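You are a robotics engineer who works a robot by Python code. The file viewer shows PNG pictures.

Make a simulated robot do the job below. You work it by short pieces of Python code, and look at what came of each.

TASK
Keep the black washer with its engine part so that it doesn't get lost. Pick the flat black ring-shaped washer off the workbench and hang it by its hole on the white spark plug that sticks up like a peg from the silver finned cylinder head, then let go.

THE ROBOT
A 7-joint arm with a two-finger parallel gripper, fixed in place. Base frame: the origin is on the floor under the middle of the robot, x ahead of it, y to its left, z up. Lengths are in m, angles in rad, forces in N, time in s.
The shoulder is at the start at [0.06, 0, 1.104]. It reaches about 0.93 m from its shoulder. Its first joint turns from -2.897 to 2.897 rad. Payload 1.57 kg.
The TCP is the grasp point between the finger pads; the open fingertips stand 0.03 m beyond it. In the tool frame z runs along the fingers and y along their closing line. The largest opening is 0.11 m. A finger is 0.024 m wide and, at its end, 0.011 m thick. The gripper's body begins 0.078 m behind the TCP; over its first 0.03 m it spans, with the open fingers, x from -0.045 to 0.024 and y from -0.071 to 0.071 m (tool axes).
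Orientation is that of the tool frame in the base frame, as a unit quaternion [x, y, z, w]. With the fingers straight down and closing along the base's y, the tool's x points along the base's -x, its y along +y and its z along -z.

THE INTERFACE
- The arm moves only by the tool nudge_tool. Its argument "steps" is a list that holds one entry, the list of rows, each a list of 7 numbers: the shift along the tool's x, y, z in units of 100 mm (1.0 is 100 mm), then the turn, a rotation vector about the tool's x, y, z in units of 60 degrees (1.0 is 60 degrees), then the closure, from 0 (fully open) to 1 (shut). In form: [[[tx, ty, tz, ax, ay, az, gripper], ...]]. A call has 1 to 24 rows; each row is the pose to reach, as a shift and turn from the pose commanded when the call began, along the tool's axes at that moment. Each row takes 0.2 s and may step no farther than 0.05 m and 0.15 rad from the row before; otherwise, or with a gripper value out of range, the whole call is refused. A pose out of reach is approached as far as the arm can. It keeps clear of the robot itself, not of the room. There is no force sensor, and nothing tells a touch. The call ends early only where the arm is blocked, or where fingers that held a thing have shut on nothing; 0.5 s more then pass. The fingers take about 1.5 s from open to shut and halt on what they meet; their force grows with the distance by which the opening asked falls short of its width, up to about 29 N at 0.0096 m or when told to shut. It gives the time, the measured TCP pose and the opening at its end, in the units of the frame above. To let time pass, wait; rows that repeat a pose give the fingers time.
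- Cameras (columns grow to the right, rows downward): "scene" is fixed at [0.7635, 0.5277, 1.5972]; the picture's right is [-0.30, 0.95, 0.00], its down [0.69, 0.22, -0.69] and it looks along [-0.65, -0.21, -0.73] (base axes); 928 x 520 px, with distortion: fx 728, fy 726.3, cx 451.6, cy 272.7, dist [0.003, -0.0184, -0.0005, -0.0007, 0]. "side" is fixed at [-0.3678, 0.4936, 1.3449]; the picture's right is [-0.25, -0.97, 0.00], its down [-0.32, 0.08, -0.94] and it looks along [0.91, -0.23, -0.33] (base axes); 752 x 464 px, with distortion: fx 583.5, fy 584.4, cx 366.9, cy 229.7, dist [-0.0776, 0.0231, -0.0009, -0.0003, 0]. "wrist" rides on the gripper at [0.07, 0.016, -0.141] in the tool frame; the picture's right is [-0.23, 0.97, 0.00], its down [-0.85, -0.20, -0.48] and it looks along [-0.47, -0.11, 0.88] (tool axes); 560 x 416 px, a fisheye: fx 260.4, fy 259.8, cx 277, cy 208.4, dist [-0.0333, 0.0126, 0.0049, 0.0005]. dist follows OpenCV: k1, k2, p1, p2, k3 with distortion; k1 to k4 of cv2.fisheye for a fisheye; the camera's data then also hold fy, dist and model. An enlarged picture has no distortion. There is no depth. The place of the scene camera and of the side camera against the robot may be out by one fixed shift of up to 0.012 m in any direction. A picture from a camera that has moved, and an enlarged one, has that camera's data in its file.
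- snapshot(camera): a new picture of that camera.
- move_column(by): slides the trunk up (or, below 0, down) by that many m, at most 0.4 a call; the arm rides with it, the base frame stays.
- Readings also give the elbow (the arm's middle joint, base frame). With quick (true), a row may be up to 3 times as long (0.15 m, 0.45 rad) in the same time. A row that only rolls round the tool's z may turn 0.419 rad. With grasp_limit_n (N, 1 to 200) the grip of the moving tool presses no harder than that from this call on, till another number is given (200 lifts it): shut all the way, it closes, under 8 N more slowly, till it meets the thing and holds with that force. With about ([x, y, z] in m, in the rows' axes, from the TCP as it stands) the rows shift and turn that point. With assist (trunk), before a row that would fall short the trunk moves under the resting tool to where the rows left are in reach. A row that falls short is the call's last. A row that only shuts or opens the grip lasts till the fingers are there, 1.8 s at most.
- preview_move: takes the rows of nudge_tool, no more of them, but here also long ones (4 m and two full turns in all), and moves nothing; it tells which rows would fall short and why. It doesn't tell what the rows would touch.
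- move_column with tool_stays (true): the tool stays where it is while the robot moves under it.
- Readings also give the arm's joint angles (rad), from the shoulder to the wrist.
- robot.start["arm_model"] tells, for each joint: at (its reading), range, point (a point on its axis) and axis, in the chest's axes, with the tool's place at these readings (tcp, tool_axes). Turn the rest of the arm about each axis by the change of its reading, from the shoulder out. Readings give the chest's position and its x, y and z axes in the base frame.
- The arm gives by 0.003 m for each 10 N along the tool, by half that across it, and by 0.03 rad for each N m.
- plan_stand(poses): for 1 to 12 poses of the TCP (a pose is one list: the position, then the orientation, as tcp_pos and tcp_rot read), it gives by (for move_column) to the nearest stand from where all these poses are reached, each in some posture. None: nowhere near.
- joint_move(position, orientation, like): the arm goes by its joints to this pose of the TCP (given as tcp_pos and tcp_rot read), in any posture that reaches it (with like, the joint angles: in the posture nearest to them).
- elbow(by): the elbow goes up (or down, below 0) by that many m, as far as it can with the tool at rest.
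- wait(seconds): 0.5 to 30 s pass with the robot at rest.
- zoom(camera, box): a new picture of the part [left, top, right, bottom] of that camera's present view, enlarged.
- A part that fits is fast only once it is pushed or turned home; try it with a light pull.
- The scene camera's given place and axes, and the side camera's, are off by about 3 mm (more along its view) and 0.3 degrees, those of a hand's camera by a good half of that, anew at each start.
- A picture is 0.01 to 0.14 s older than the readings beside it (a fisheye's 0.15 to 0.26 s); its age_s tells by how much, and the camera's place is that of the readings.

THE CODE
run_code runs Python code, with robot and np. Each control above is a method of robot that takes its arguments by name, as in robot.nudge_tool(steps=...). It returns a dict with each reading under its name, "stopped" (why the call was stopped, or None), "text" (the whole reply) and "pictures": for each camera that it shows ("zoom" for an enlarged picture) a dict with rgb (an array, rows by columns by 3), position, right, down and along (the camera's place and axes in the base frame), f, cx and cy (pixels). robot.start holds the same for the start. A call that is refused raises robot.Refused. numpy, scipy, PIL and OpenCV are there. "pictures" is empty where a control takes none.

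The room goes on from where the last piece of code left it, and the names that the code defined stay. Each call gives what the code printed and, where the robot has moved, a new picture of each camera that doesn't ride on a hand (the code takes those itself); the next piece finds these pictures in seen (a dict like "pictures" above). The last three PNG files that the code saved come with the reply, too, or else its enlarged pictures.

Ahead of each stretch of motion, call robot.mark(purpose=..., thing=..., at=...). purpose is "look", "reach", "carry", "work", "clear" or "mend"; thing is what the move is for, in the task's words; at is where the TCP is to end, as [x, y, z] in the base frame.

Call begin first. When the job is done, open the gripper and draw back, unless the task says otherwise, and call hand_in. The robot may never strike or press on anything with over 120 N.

Request:
begin()

```text
The code runs in /workdir/runs/start0.
clock: 0.0
tcp_pos: [0.2203, 0.4078, 1.1903]
tcp_rot: [0.0, 1.0, 0.0, 0.0]
opening: 0.1101
joint angles: [-1.22, -0.096, 0.408, 1.262, 0.117, 1.567, 1.103]
elbow: [0.0803, 0.0663, 1.3997]
trunk travel left (down, up): [-0.511, 0.079]
chest position: [-0.0005, 0.0002, 1.1052]
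chest axes: [[1.0, 0.0, 0.0], [0.0, 1.0, -0.0001], [0.0, 0.0001, 1.0]]
at 0 s; pictures: scene, side
```

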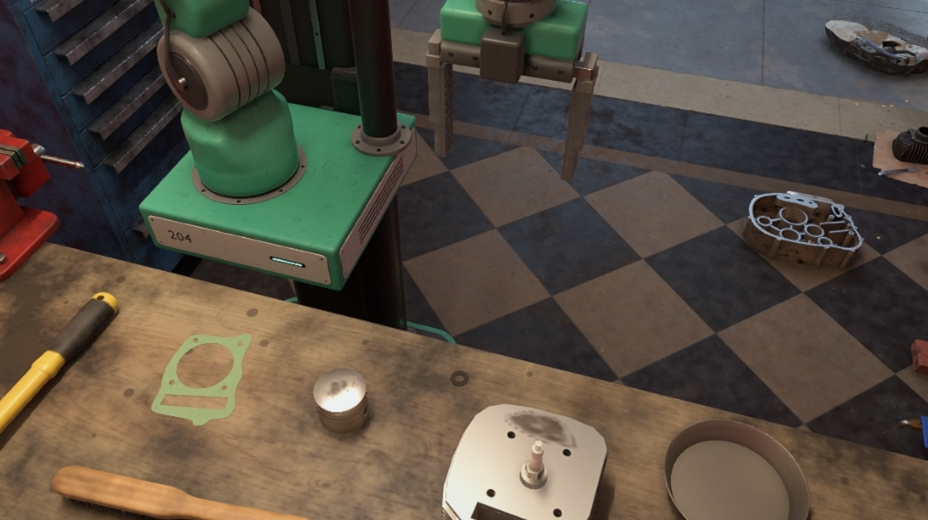

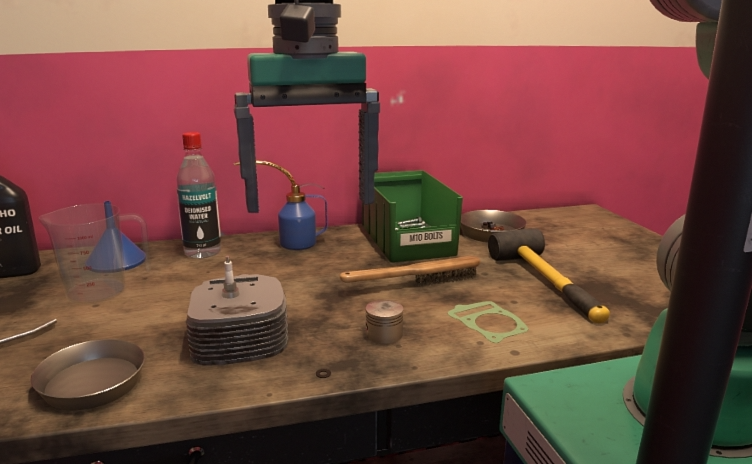

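```python
from PIL import Image
import cv2
print(robot.start.keys())
print(robot.start['arm_model'])
for k,v in robot.start['pictures'].items():
    print(k,{a:b for a,b in v.items() if a!='rgb'})
Z={}
def zm(name,cam,box):
    r=robot.zoom(camera=cam,box=box); p=r['pictures']['zoom']; Z[name]=p
    Image.fromarray(p['rgb']).save(name+'.png'); print(name,p['rgb'].shape,{a:b for a,b in p.items() if a!='rgb'})
zm('sc_w','scene',[419,348,499,408])
zm('sd_w','side',[283,343,363,403])
r=robot.snapshot(camera='wrist'); p=r['pictures']['wrist']; Z['w0']=p
print({a:b for a,b in p.items() if a!='rgb'})
Image.fromarray(p['rgb']).save('w0.png')
```

```text
dict_keys(['stopped', 'text', 'clock', 'tcp_pos', 'tcp_rot', 'opening', 'joint angles', 'elbow', 'trunk travel left (down, up)', 'chest position', 'chest axes', 'pictures', 'arm_model'])
{'at': [-1.21999, -0.09669, 0.40893, 1.26222, 0.11746, 1.56713, 1.10252], 'range': [[-2.86234, 2.86234], [-1.46608, 2.05949], [-0.45379, 1.65806], [0.03491, 2.56563], [-1.46608, 1.46608], [-2.00713, 2.00713], [-3.00197, 3.00197]], 'point': [[0.06, -0.0001, -0.164], [0.06, -0.0001, 0.0001], [0.0548, -0.0144, 0.1557], [0.0835, 0.0639, 0.2932], [0.1842, 0.3391, 0.3293], [0.2191, 0.408, 0.329], [0.2191, 0.408, 0.259]], 'axis': [[0.0, 0.0001, -1.0], [-0.9391, 0.3437, 0.0001], [-0.9391, 0.3437, 0.0001], [-0.9391, 0.3437, 0.0001], [-0.0013, -0.0033, -1.0], [-0.8923, 0.4513, -0.0004], [0.0004, 0.0, -1.0]], 'slides': [False, False, False, False, False, False, False], 'tcp': [0.2192, 0.408, 0.086], 'tool_axes': [[-1.0, 0.0001, -0.0004], [0.0001, 1.0, 0.0], [0.0004, 0.0, -1.0]]}
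scene {'position': array([0.7635, 0.5277, 1.5972]), 'right': array([-0.3006,  0.9537,  0.    ]), 'down': array([ 0.6941,  0.2188, -0.6858]), 'along': array([-0.6541, -0.2062, -0.7278]), 'f': 728.0, 'cx': 451.6, 'cy': 272.7, 'fy': 726.3, 'dist': array([ 0.003 , -0.0184, -0.0005, -0.0007,  0.    ]), 'model': 'radial', 'age_s': 0.058}
wrist {'position': array([0.1492, 0.4239, 1.3313]), 'right': array([ 0.2274,  0.9738, -0.001 ]), 'down': array([ 0.8549, -0.1991,  0.479 ]), 'along': array([ 0.4663, -0.1098, -0.8779]), 'f': 260.4, 'cx': 277.0, 'cy': 208.4, 'fy': 259.8, 'dist': array([-0.0333,  0.0126,  0.0049,  0.0005]), 'model': 'fisheye', 'age_s': 0.175}
side {'position': array([-0.3678,  0.4936,  1.3449]), 'right': array([-0.2486, -0.9686,  0.    ]), 'down': array([-0.3211,  0.0824, -0.9435]), 'along': array([ 0.9139, -0.2345, -0.3315]), 'f': 583.5, 'cx': 366.9, 'cy': 229.7, 'fy': 584.4, 'dist': array([-0.0776,  0.0231, -0.0009, -0.0003,  0.    ]), 'model': 'radial', 'age_s': 0.05}
sc_w (518, 928, 3) {'position': array([0.7635, 0.5277, 1.5972]), 'right': array([-0.3006,  0.9537,  0.    ]), 'down': array([ 0.6941,  0.2188, -0.6858]), 'along': array([-0.6541, -0.2062, -0.7278]), 'f': 6267.3, 'cx': 399.8, 'cy': -649.5, 'age_s': 0.058}
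sd_w (459, 752, 3) {'position': array([-0.3678,  0.4936,  1.3449]), 'right': array([-0.2486, -0.9686,  0.    ]), 'down': array([-0.3211,  0.0824, -0.9435]), 'along': array([ 0.9139, -0.2345, -0.3315]), 'f': 4383.7, 'cx': 708.5, 'cy': -852.9, 'age_s': 0.05}
{'position': array([0.1492, 0.4239, 1.3313]), 'right': array([ 0.2274,  0.9738, -0.001 ]), 'down': array([ 0.8549, -0.1991,  0.479 ]), 'along': array([ 0.4663, -0.1098, -0.8779]), 'f': 260.4, 'cx': 277.0, 'cy': 208.4, 'fy': 259.8, 'dist': array([-0.0333,  0.0126,  0.0049,  0.0005]), 'model': 'fisheye', 'age_s': 0.175}
at 0 s; pictures: sc_w.png, sd_w.png, w0.png
```

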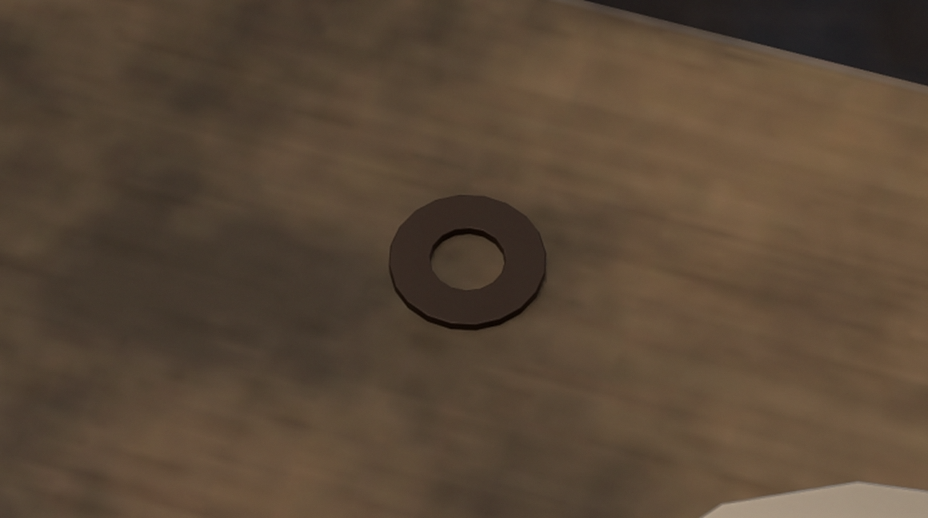

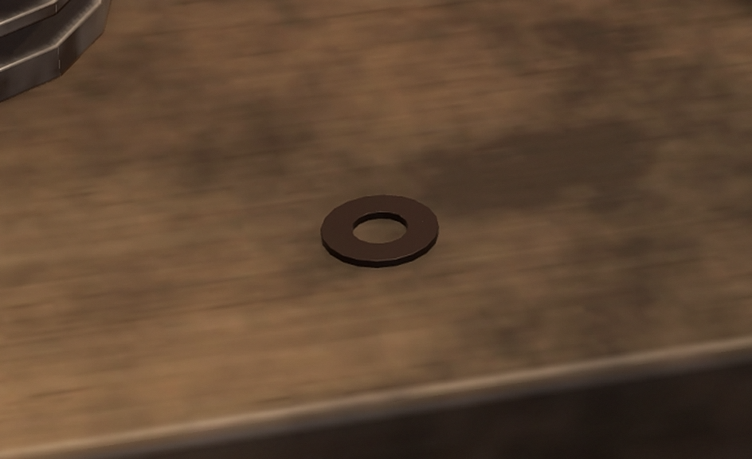

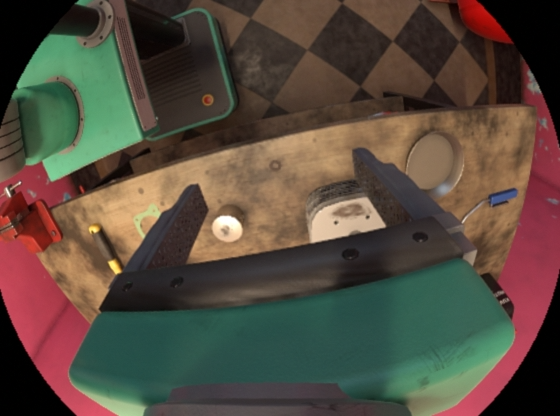

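```python
zm('sc_p','scene',[485,425,585,500])
zm('sd_p','side',[190,248,270,308])
zm('w_w','wrist',[240,140,310,192])
```

```text
sc_p (518, 928, 3) {'position': array([0.7635, 0.5277, 1.5972]), 'right': array([-0.3006,  0.9537,  0.    ]), 'down': array([ 0.6941,  0.2188, -0.6858]), 'along': array([-0.6541, -0.2062, -0.7278]), 'f': 5013.8, 'cx': -111.1, 'cy': -1051.5, 'age_s': 0.058}
sd_p (459, 752, 3) {'position': array([-0.3678,  0.4936,  1.3449]), 'right': array([-0.2486, -0.9686,  0.    ]), 'down': array([-0.3211,  0.0824, -0.9435]), 'along': array([ 0.9139, -0.2345, -0.3315]), 'f': 4420.9, 'cx': 1419.3, 'cy': -138.8, 'age_s': 0.05}
w_w (560, 560, 3) {'position': array([0.1492, 0.4239, 1.3313]), 'right': array([ 0.2274,  0.9738, -0.001 ]), 'down': array([ 0.8549, -0.1991,  0.479 ]), 'along': array([ 0.4663, -0.1098, -0.8779]), 'f': 2016.7, 'cx': 295.6, 'cy': 617.9, 'age_s': 0.175}
at 0 s; pictures: sc_p.png, sd_p.png, w_w.png
```

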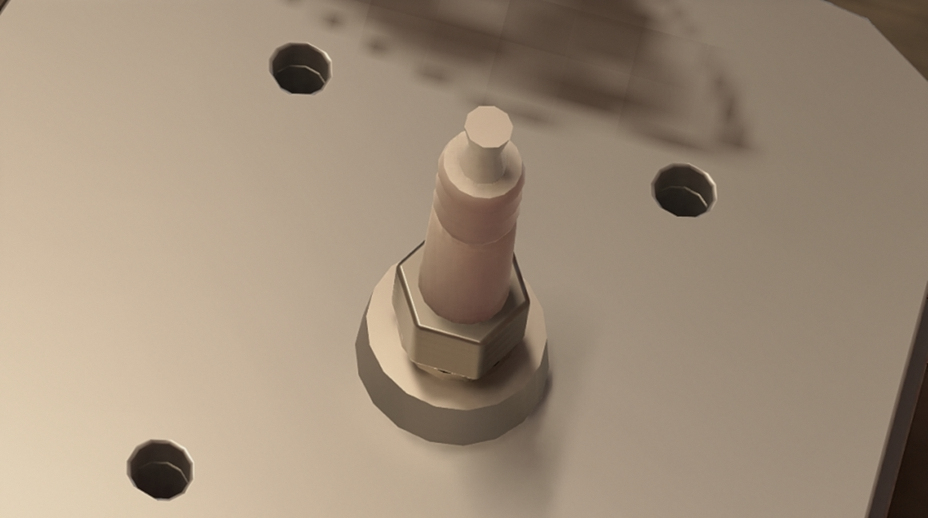

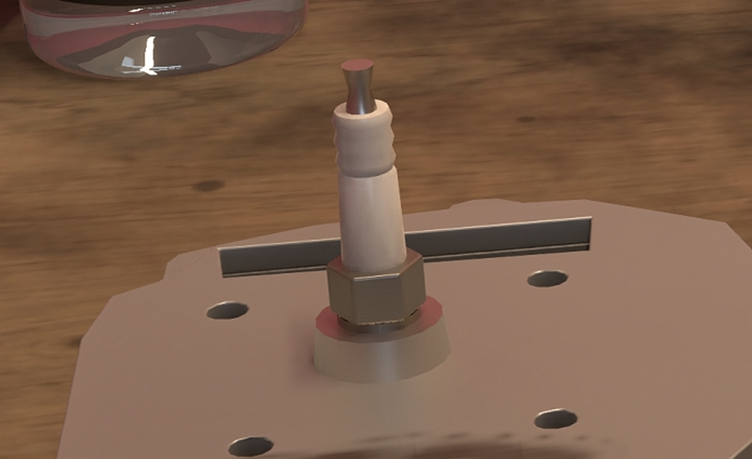

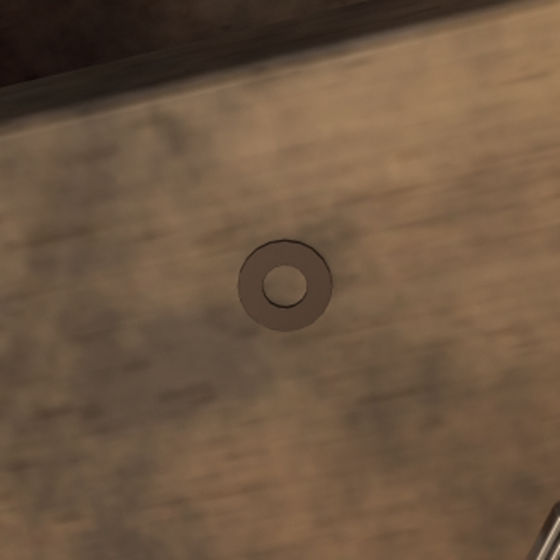

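```python
zm('sc_f','scene',[400,10,640,200])
zm('sd_f','side',[210,75,410,225])
zm('w_f','wrist',[150,110,430,320])
```

```text
sc_f (518, 928, 3) {'position': array([0.7635, 0.5277, 1.5972]), 'right': array([-0.3006,  0.9537,  0.    ]), 'down': array([ 0.6941,  0.2188, -0.6858]), 'along': array([-0.6541, -0.2062, -0.7278]), 'f': 1981.8, 'cx': 277.5, 'cy': 716.5, 'age_s': 0.058}
sd_f (459, 752, 3) {'position': array([-0.3678,  0.4936,  1.3449]), 'right': array([-0.2486, -0.9686,  0.    ]), 'down': array([-0.3211,  0.0824, -0.9435]), 'along': array([ 0.9139, -0.2345, -0.3315]), 'f': 1770.3, 'cx': 550.6, 'cy': 473.0, 'age_s': 0.05}
w_f (560, 560, 3) {'position': array([0.1492, 0.4239, 1.3313]), 'right': array([ 0.2274,  0.9738, -0.001 ]), 'down': array([ 0.8549, -0.1991,  0.479 ]), 'along': array([ 0.4663, -0.1098, -0.8779]), 'f': 426.3, 'cx': 246.9, 'cy': 264.3, 'age_s': 0.175}
at 0 s; pictures: sc_f.png, sd_f.png, w_f.png
```

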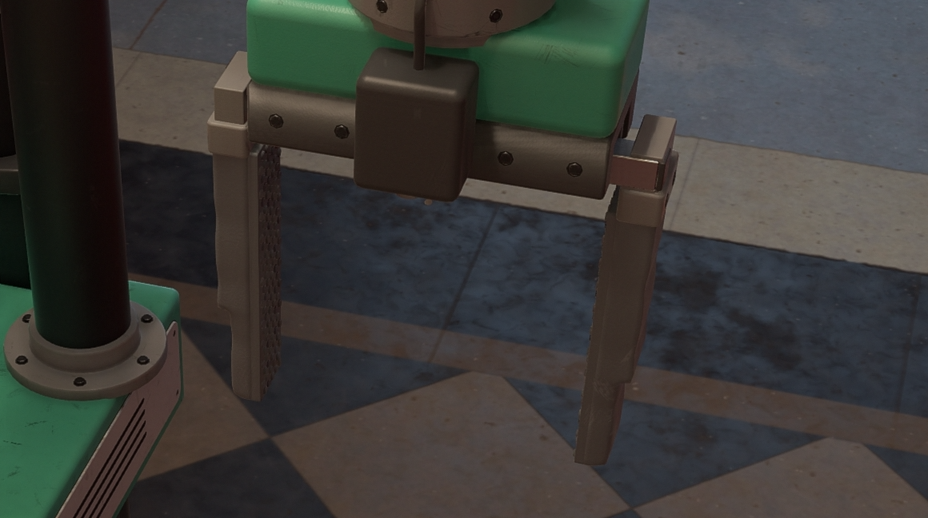

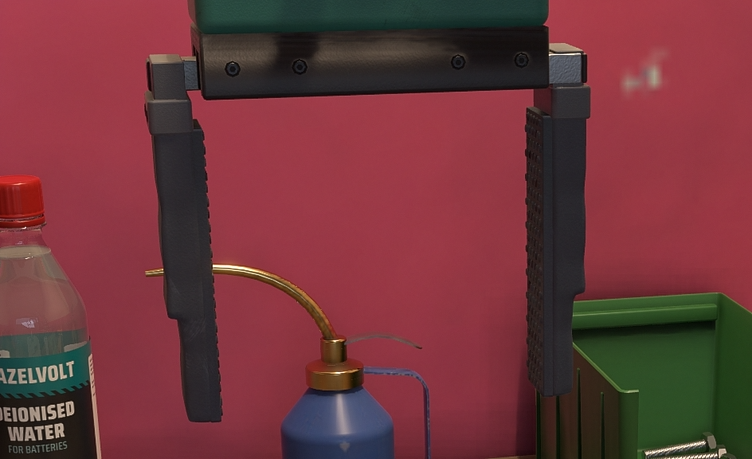

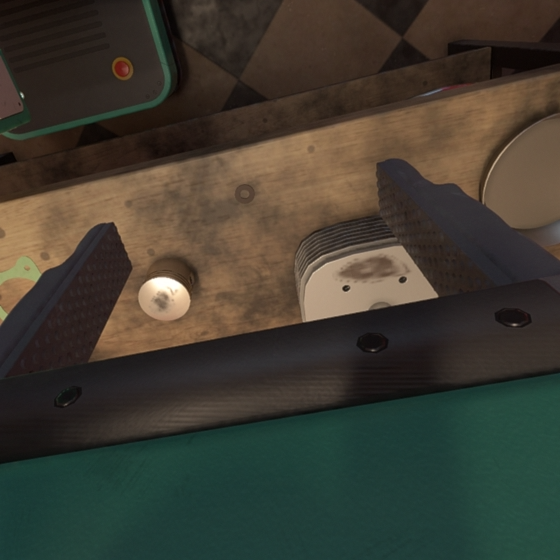

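```python
from scipy.spatial.transform import Rotation as Rot
from scipy.optimize import least_squares
def ray(p,uv):
    d=p['along']+p['right']*(uv[0]-p['cx'])/p['f']+p['down']*(uv[1]-p['cy'])/p['f']
    return np.array(p['position']),d/np.linalg.norm(d)
def proj(p,X):
    d=np.atleast_2d(X)-p['position']; z=d@p['along']
    return np.c_[p['cx']+p['f']*(d@p['right'])/z,p['cy']+p['f']*(d@p['down'])/z]
def tri(obs):
    A=np.zeros((3,3));b=np.zeros(3);rs=[]
    for p,uv in obs:
        if isinstance(p,str):p=Z[p]
        o,d=ray(p,uv);M=np.eye(3)-np.outer(d,d);A+=M;b+=M@o;rs.append((o,M))
    X=np.linalg.solve(A,b)
    return X,[np.round(M@(X-o)*1000,2) for o,M in rs]
np.set_printoptions(precision=4,suppress=True,linewidth=150)
W,e=tri([('sc_w',(467.5,259)),('sd_w',(380,228))]);print(W,e)
W3,e=tri([('sc_w',(467.5,259)),('sd_w',(380,228)),('w_w',(285,286))]);print(W3,e)
for n,a,b in [('sc_w',157,75),('sd_w',118,56),('w_w',94,45)]:
    p=Z[n];z=(W-p['position'])@p['along'];print(n,a*z/p['f'],b*z/p['f'])
P,e=tri([('sc_p',(488.5,127)),('sd_p',(357.5,65))]);print('tip',P,e)
for n,ws in [('sc_p',(48,87,94)),('sd_p',(32,58,65))]:
    p=Z[n];z=(P-p['position'])@p['along'];print(n,np.array(ws)*z/p['f'])
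print('ins top',tri([('sc_p',(483,164)),('sd_p',(361,110))]))
print('ins bot',tri([('sc_p',(464,280)),('sd_p',(374.5,260))]))
for a,b in [((300,68),(555,418)),((684,190),(250,446)),((160,469),(547,278))]:
    print('hole',tri([('sc_p',a),('sd_p',b)]))
T0=np.array(robot.start['tcp_pos']);print(T0,robot.start['tcp_rot'])
from PIL import ImageDraw
def fingers(pos,quat,op):
    R=Rot.from_quat(quat).as_matrix();L=[]
    for s in (-1,1):
        c=[[x,s*(op/2+y),0.03] for x,y in [(-.012,0),(.012,0),(.012,.011),(-.012,.011),(-.012,0)]]
        L.append(np.array(c)@R.T+pos)
        for x in (-.012,.012):
            L.append(np.array([[x,s*op/2,.03],[x,s*op/2,-.05]])@R.T+pos)
    return L
def overlay(name,lines,out=None,sc=2):
    p=Z[name];im=Image.fromarray(p['rgb']);im=im.resize((im.width*sc,im.height*sc),Image.LANCZOS);d=ImageDraw.Draw(im)
    for l in lines:
        uv=(proj(p,l)+.5)*sc-.5;d.line([tuple(x) for x in uv],fill=(0,255,255),width=1)
    im.save((out or name+'_o')+'.png')
for n in ['sc_f','sd_f','w_f']: overlay(n,fingers(T0,robot.start['tcp_rot'],.1101))
```

```text
[0.2969 0.3867 0.9048] [array([-0.08, -3.41,  0.73]), array([ 0.08,  3.41, -0.73])]
[0.2955 0.3869 0.9043] [array([-0.85, -3.09,  1.18]), array([-0.55,  3.42, -1.68]), array([ 1.39, -0.33,  0.5 ])]
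sc_w 0.020997441852891256 0.01003062508896079
sd_w 0.020954131851001007 0.009944333759797088
w_w 0.020853610396610017 0.009983111360079261
tip [0.4291 0.4985 1.0331] [array([ 0.05, -3.32,  0.12]), array([-0.05,  3.32, -0.12])]
sc_p [0.0061 0.011  0.0119]
sd_p [0.006  0.0109 0.0122]
ins top (array([0.4291, 0.4986, 1.0239]), [array([ 0.05, -3.34,  0.12]), array([-0.05,  3.34, -0.12])])
ins bot (array([0.4287, 0.4986, 0.9931]), [array([ 0.06, -3.42,  0.11]), array([-0.06,  3.42, -0.11])])
hole (array([0.3924, 0.4683, 0.9733]), [array([ 0.02, -3.34,  0.29]), array([-0.02,  3.34, -0.29])])
hole (array([0.3953, 0.5236, 0.9733]), [array([ 0.1 , -3.51, -0.05]), array([-0.1 ,  3.51,  0.05])])
hole (array([0.4566, 0.4655, 0.9729]), [array([ 0.01, -3.33,  0.31]), array([-0.01,  3.33, -0.31])])
[0.2203 0.4078 1.1903] [0.0, 1.0, 0.0, 0.0]
at 0 s; pictures: sc_f_o.png, sd_f_o.png, w_f_o.png
```

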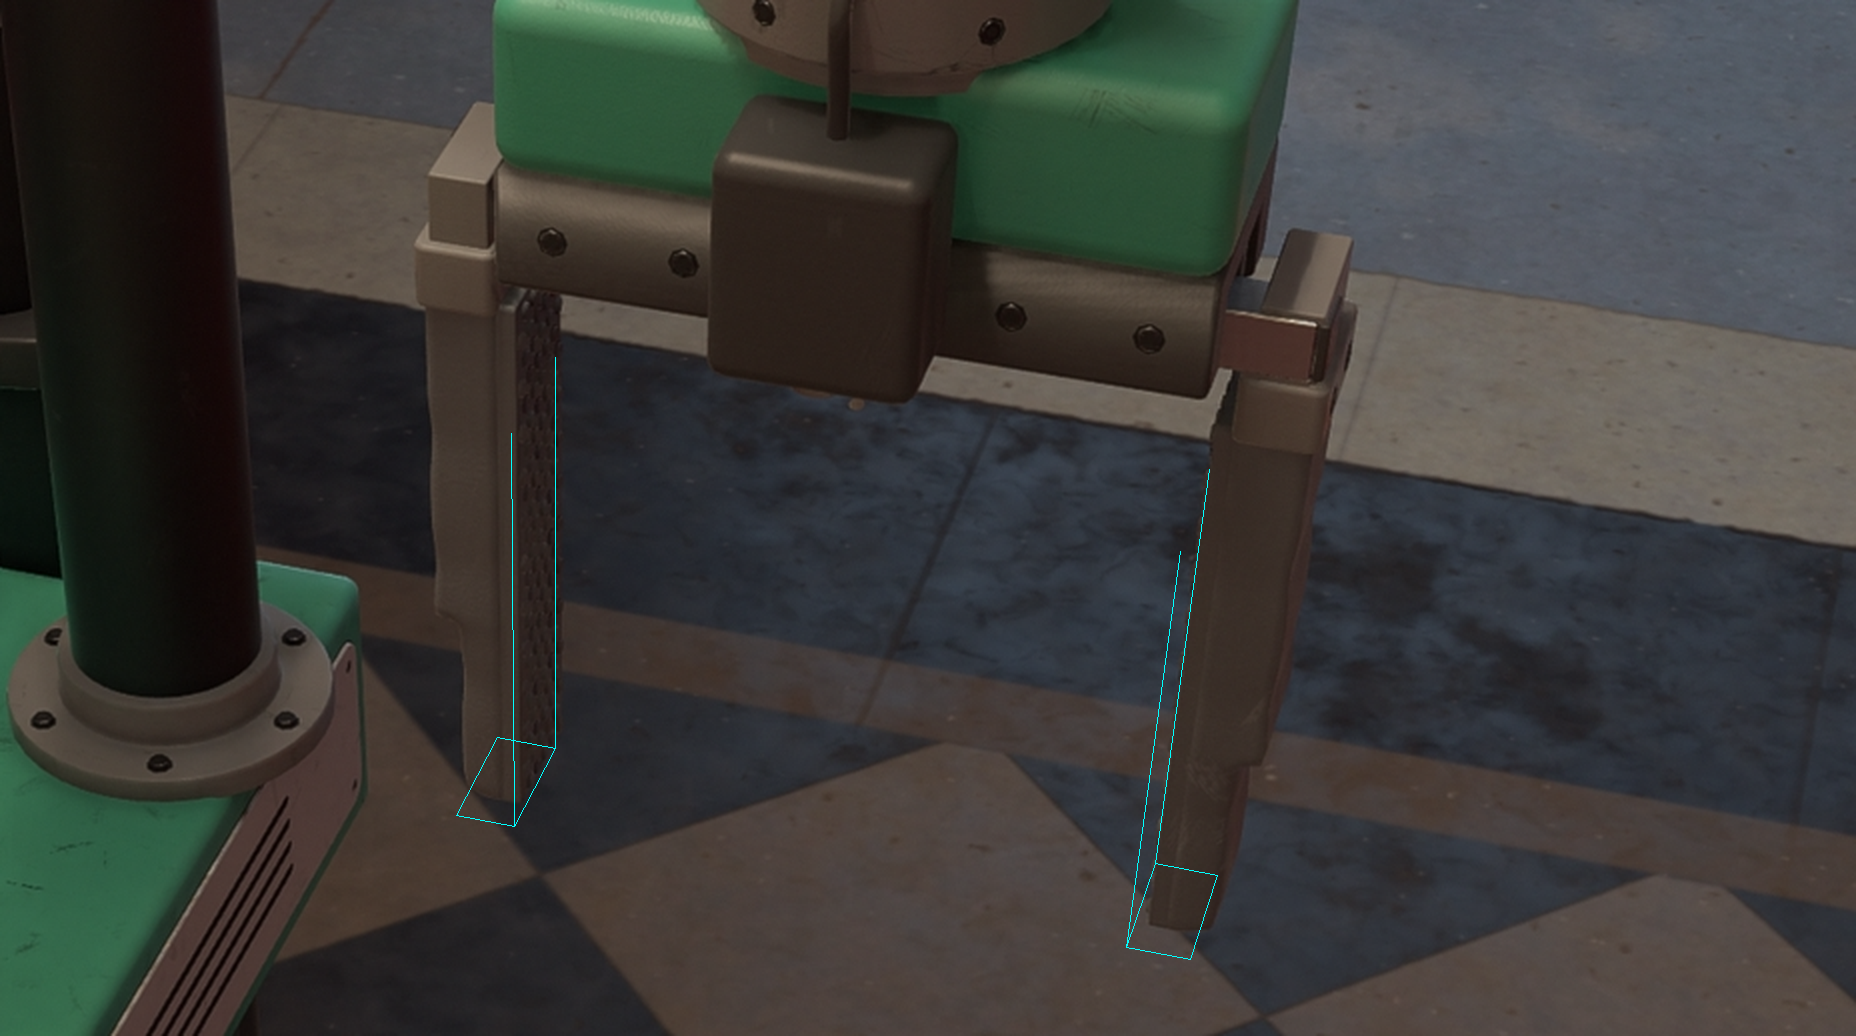

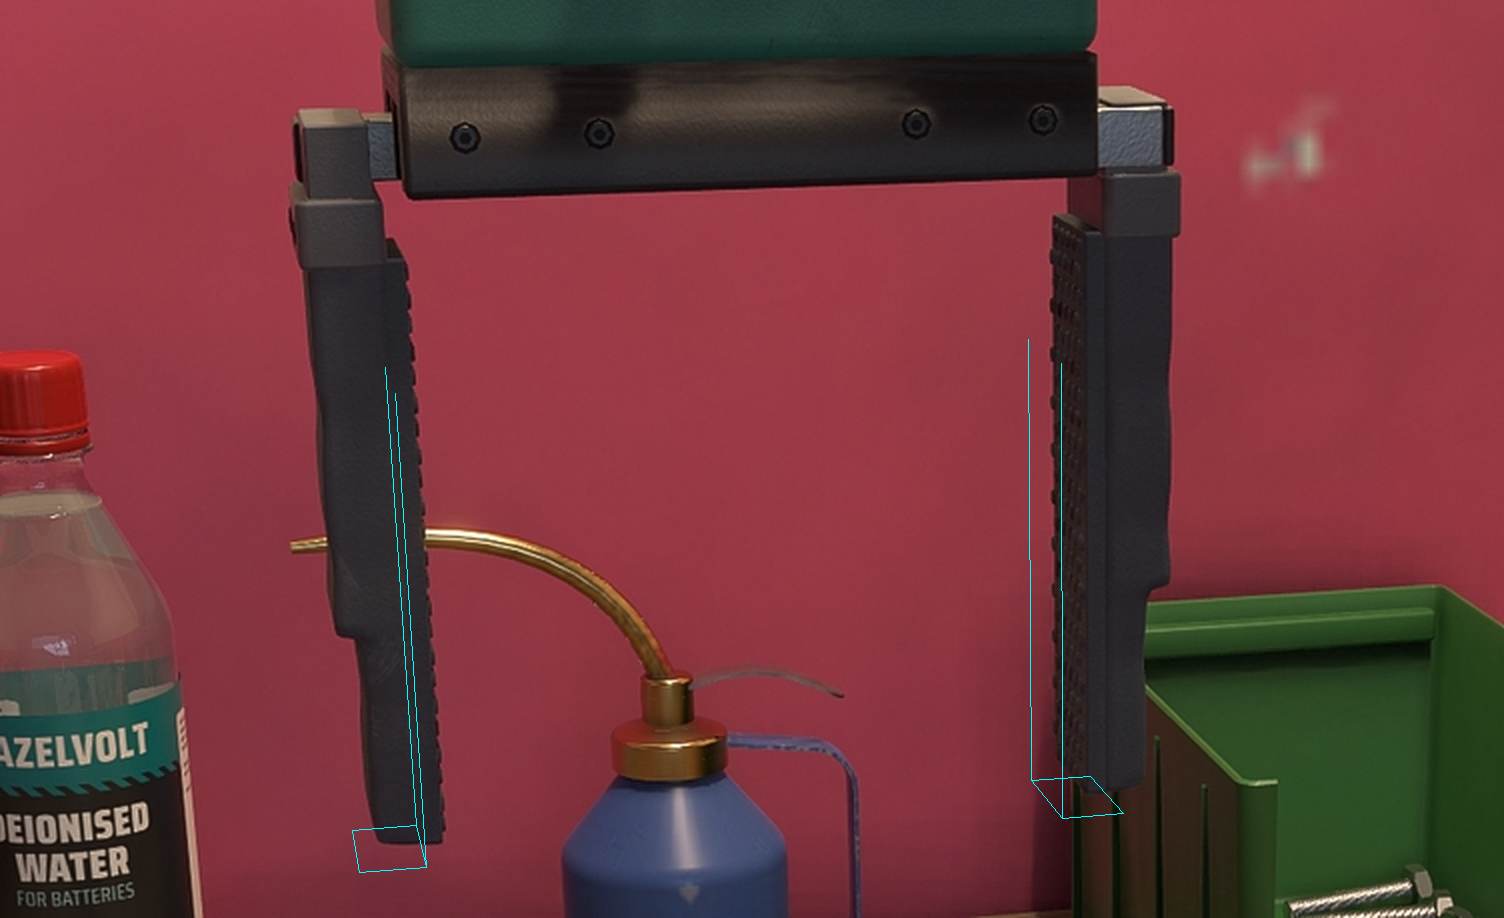

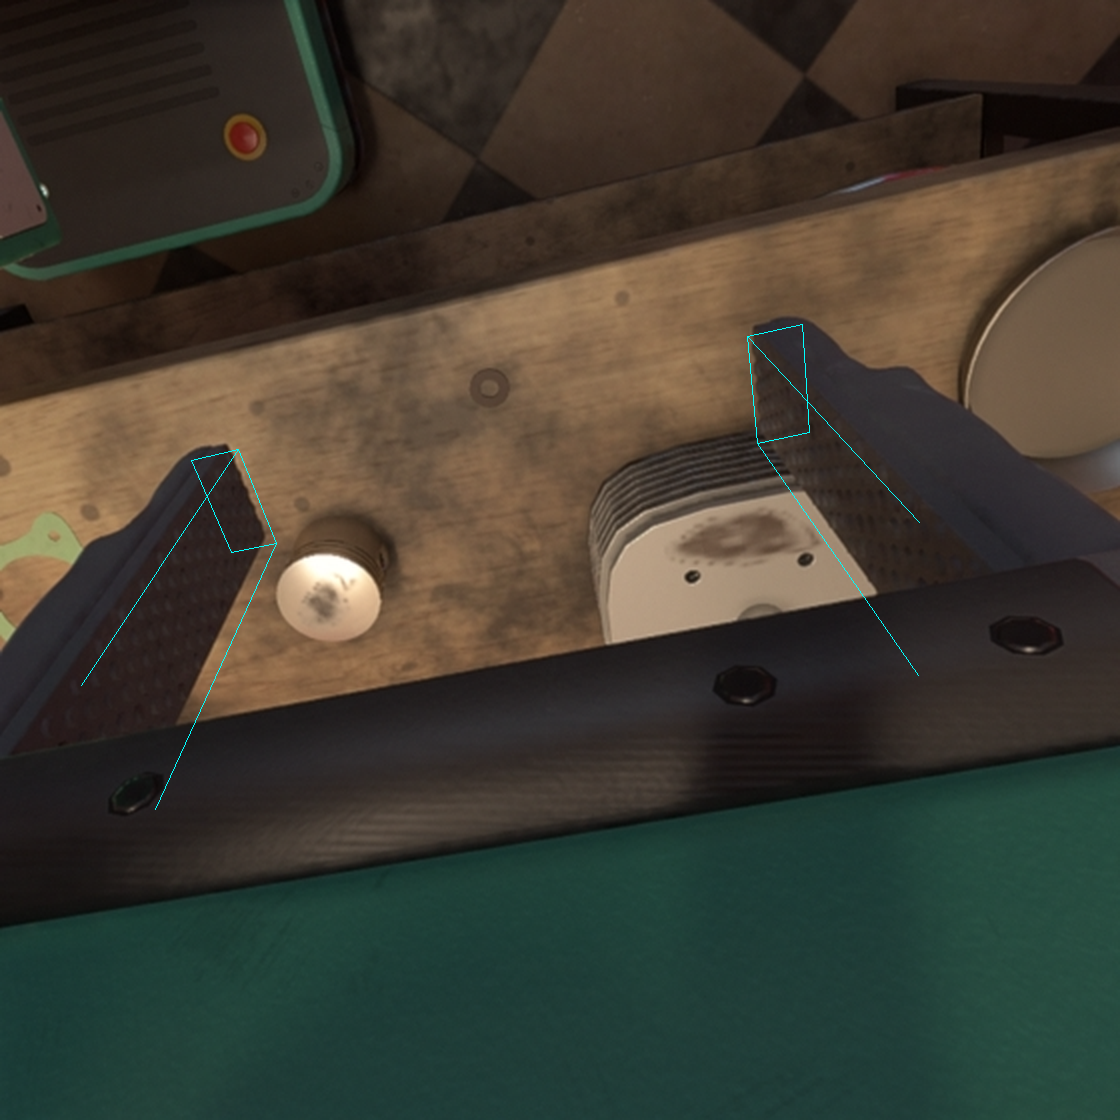

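```python
zm('sd_L','side',[0,200,376,464])
zm('sd_R','side',[330,170,700,400])
zm('sd_p2','side',[213,252,245,276])
```

```text
sd_L (459, 752, 3) {'position': array([-0.3678,  0.4936,  1.3449]), 'right': array([-0.2486, -0.9686,  0.    ]), 'down': array([-0.3211,  0.0824, -0.9435]), 'along': array([ 0.9139, -0.2345, -0.3315]), 'f': 977.2, 'cx': 676.1, 'cy': 50.6, 'age_s': 0.05}
sd_R (459, 752, 3) {'position': array([-0.3678,  0.4936,  1.3449]), 'right': array([-0.2486, -0.9686,  0.    ]), 'down': array([-0.3211,  0.0824, -0.9435]), 'along': array([ 0.9139, -0.2345, -0.3315]), 'f': 1132.0, 'cx': 78.6, 'cy': 118.0, 'age_s': 0.05}
sd_p2 (459, 752, 3) {'position': array([-0.3678,  0.4936,  1.3449]), 'right': array([-0.2486, -0.9686,  0.    ]), 'down': array([-0.3211,  0.0824, -0.9435]), 'along': array([ 0.9139, -0.2345, -0.3315]), 'f': 8694.3, 'cx': 2440.1, 'cy': -283.7, 'age_s': 0.05}
at 0 s; pictures: sd_L.png, sd_R.png, sd_p2.png
```

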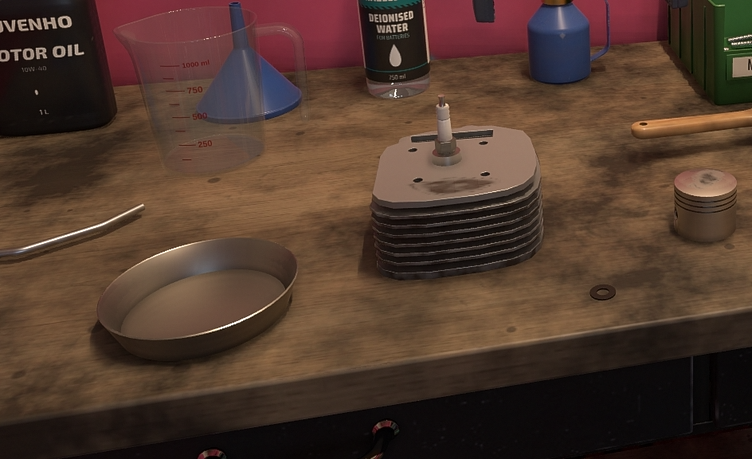

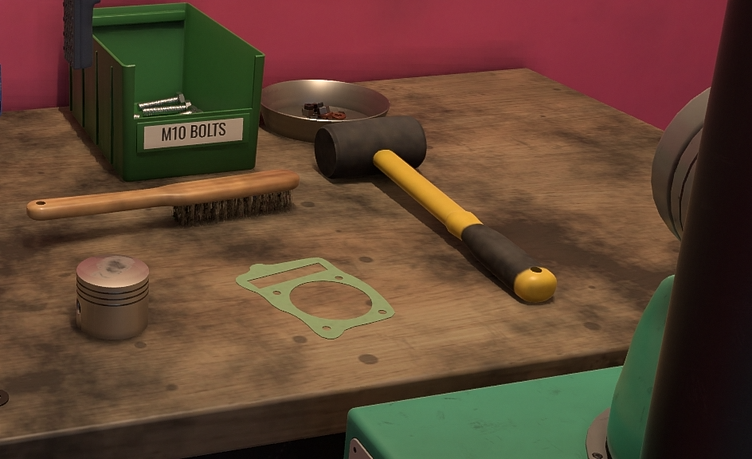

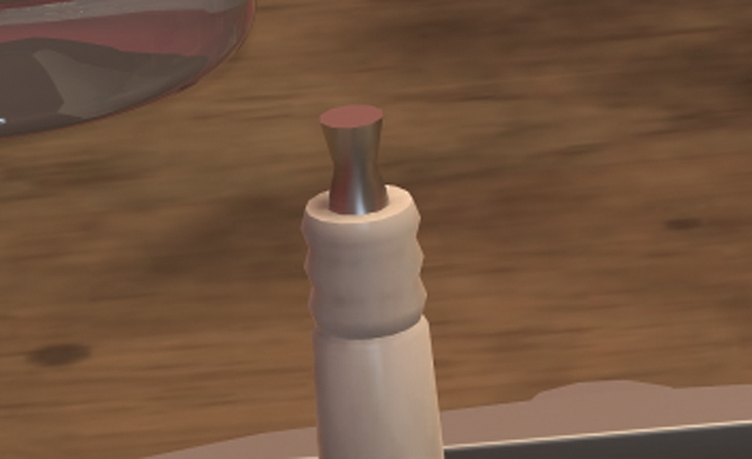

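```python
zm('sd_fL','side',[220,170,290,220])
zm('sd_fR','side',[335,162,405,212])
zm('sc_fR','scene',[405,110,485,165])
```

```text
sd_fL (459, 752, 3) {'position': array([-0.3678,  0.4936,  1.3449]), 'right': array([-0.2486, -0.9686,  0.    ]), 'down': array([-0.3211,  0.0824, -0.9435]), 'along': array([ 0.9139, -0.2345, -0.3315]), 'f': 5332.1, 'cx': 1402.3, 'cy': 547.1, 'age_s': 0.05}
sd_fR (459, 752, 3) {'position': array([-0.3678,  0.4936,  1.3449]), 'right': array([-0.2486, -0.9686,  0.    ]), 'down': array([-0.3211,  0.0824, -0.9435]), 'along': array([ 0.9139, -0.2345, -0.3315]), 'f': 5359.5, 'cx': 347.2, 'cy': 621.4, 'age_s': 0.05}
sc_fR (518, 928, 3) {'position': array([0.7635, 0.5277, 1.5972]), 'right': array([-0.3006,  0.9537,  0.    ]), 'down': array([ 0.6941,  0.2188, -0.6858]), 'along': array([-0.6541, -0.2062, -0.7278]), 'f': 6847.5, 'cx': 525.9, 'cy': 1533.5, 'age_s': 0.058}
at 0 s; pictures: sd_fL.png, sd_fR.png, sc_fR.png
```

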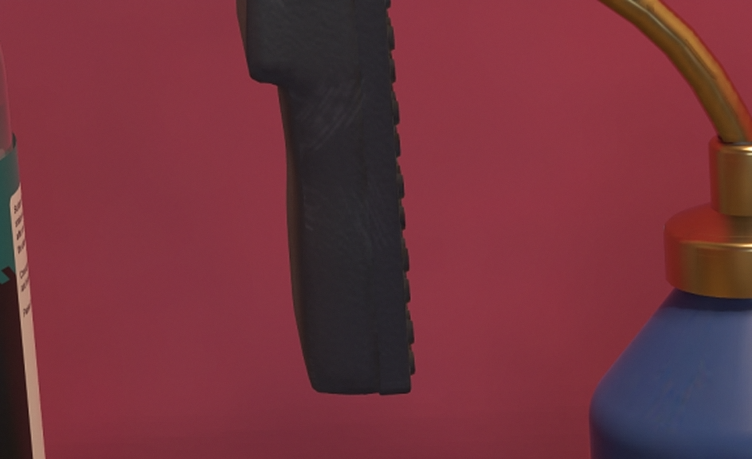

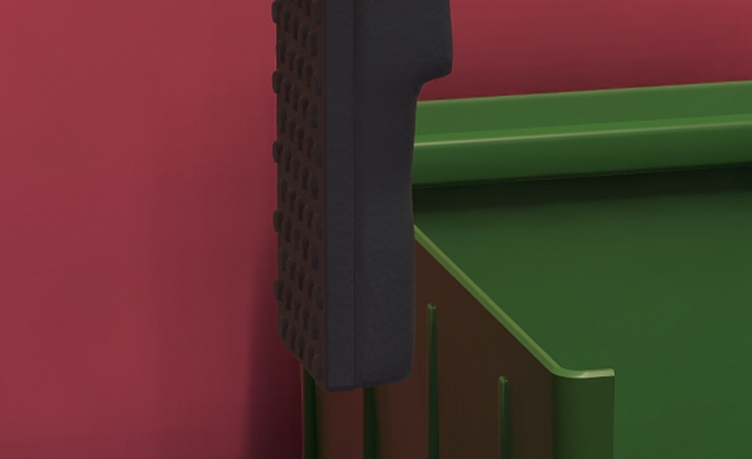

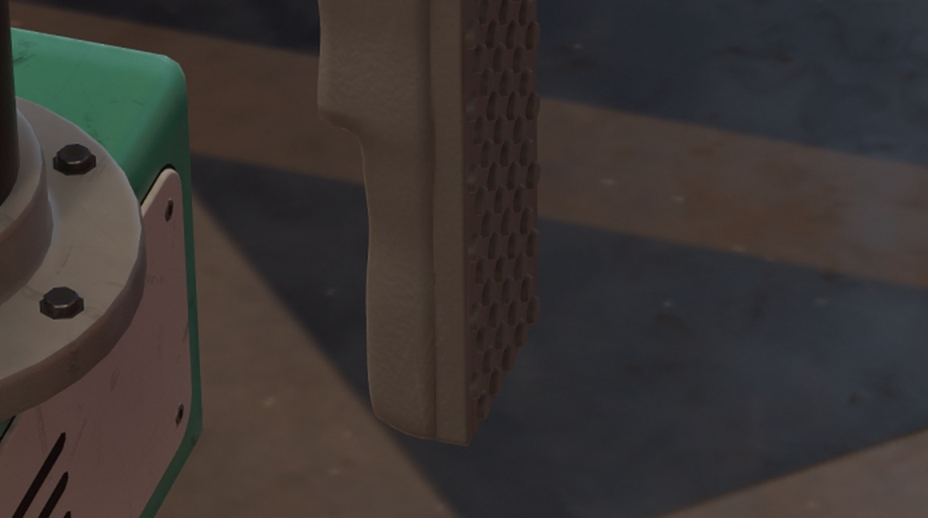

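```python
def zm(name,cam,box,gamma=1.0,sc=1):
    r=robot.zoom(camera=cam,box=box); p=r['pictures']['zoom']; p['cam']=cam
    p['tcp']=np.array(r.get('tcp_pos',cur['tcp_pos']));p['quat']=np.array(r.get('tcp_rot',cur['tcp_rot']));Z[name]=p
    im=Image.fromarray((255*(p['rgb']/255.)**gamma).astype(np.uint8))
    if sc!=1: im=im.resize((im.width*sc,im.height*sc),Image.LANCZOS)
    im.save(name+'.png'); print(name,p['f'],p['position'])
    return r
cur=robot.start
r=zm('sc_fL','scene',[532,135,612,190],.7);print(r['text'],r.keys())
zm('w_fR','wrist',[170,170,230,230],.6)
zm('w_fL','wrist',[335,135,395,195],.6)
```

```text
sc_fL 6847.5 [0.7635 0.5277 1.5972]
9.41 times; it has an f, cx and cy of its own dict_keys(['stopped', 'text', '9.41 times; it has an f, cx and cy of its own', 'pictures'])
w_fR 2089.0 [0.1492 0.4239 1.3313]
w_fL 2002.2 [0.1492 0.4239 1.3313]
at 0 s; pictures: sc_fL.png, w_fR.png, w_fL.png
```

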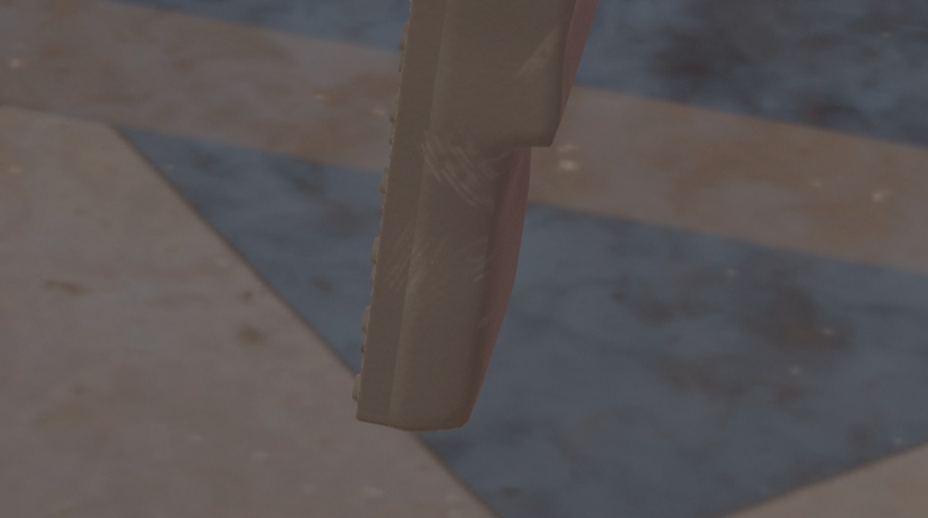

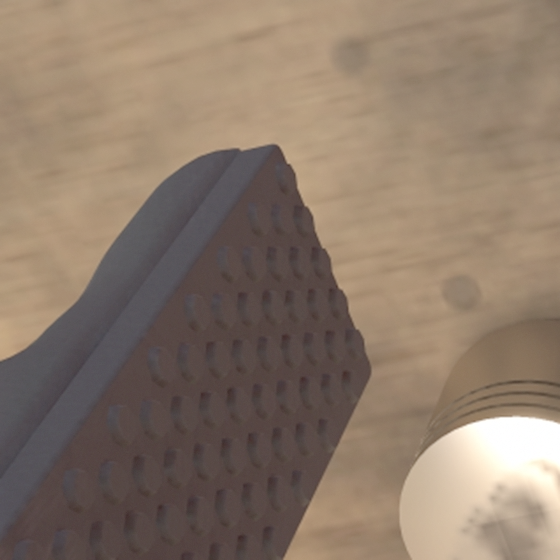

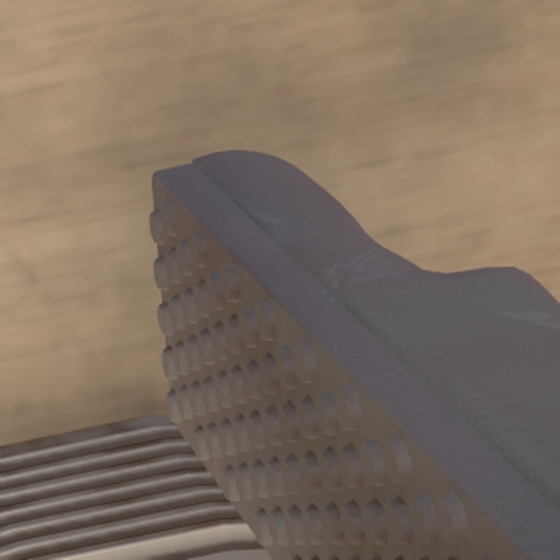

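```python
zm('w_h','wrist',[315,190,380,250],.8)
zm('w_g','wrist',[120,195,175,245],.8)
zm('sc_g','scene',[135,325,275,430],.8);
```

```text
w_h 2020.4 [0.1492 0.4239 1.3313]
w_g 1942.4 [0.1492 0.4239 1.3313]
sc_g 3581.3 [0.7635 0.5277 1.5972]
at 0 s; pictures: w_h.png, w_g.png, sc_g.png
```

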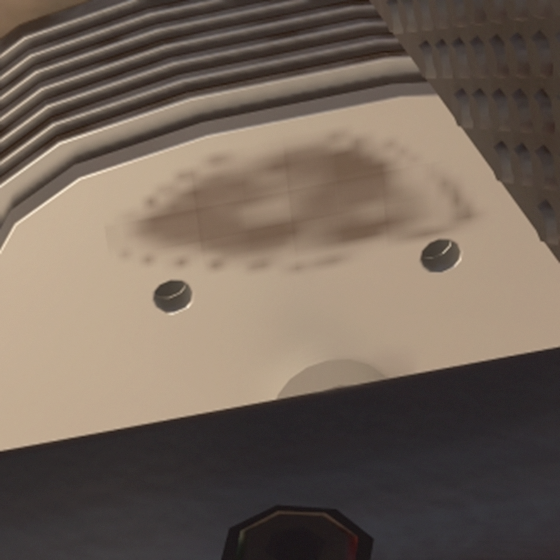

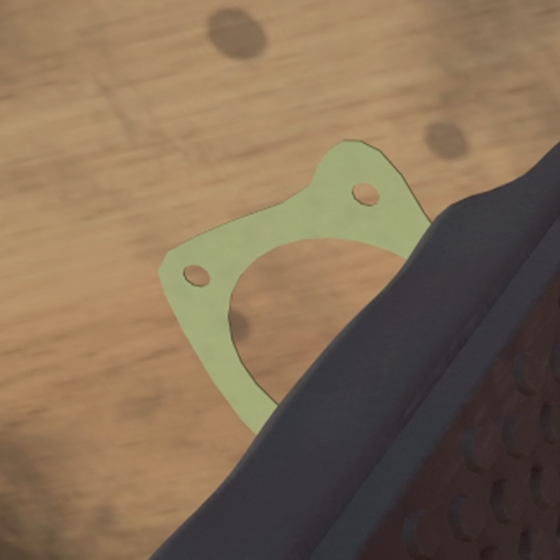

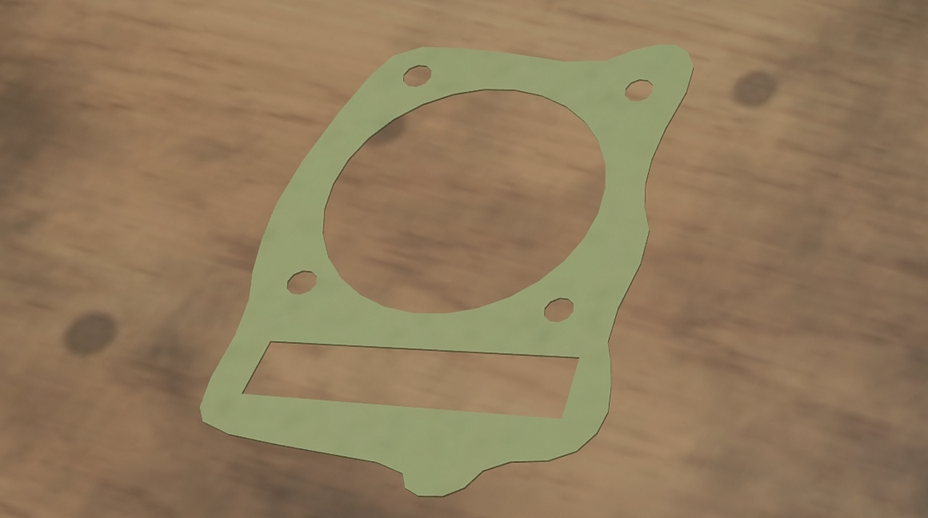

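```python
zm('sd_g','side',[435,292,545,362],.8)
zm('sc_s','scene',[430,340,570,420],.8)
zm('w_s','wrist',[255,115,335,195],.8);
```

```text
sd_g 3752.9 [-0.3678  0.4936  1.3449]
sc_s 4700.5 [0.7635 0.5277 1.5972]
w_s 1680.1 [0.1492 0.4239 1.3313]
at 0 s; pictures: sd_g.png, sc_s.png, w_s.png
```

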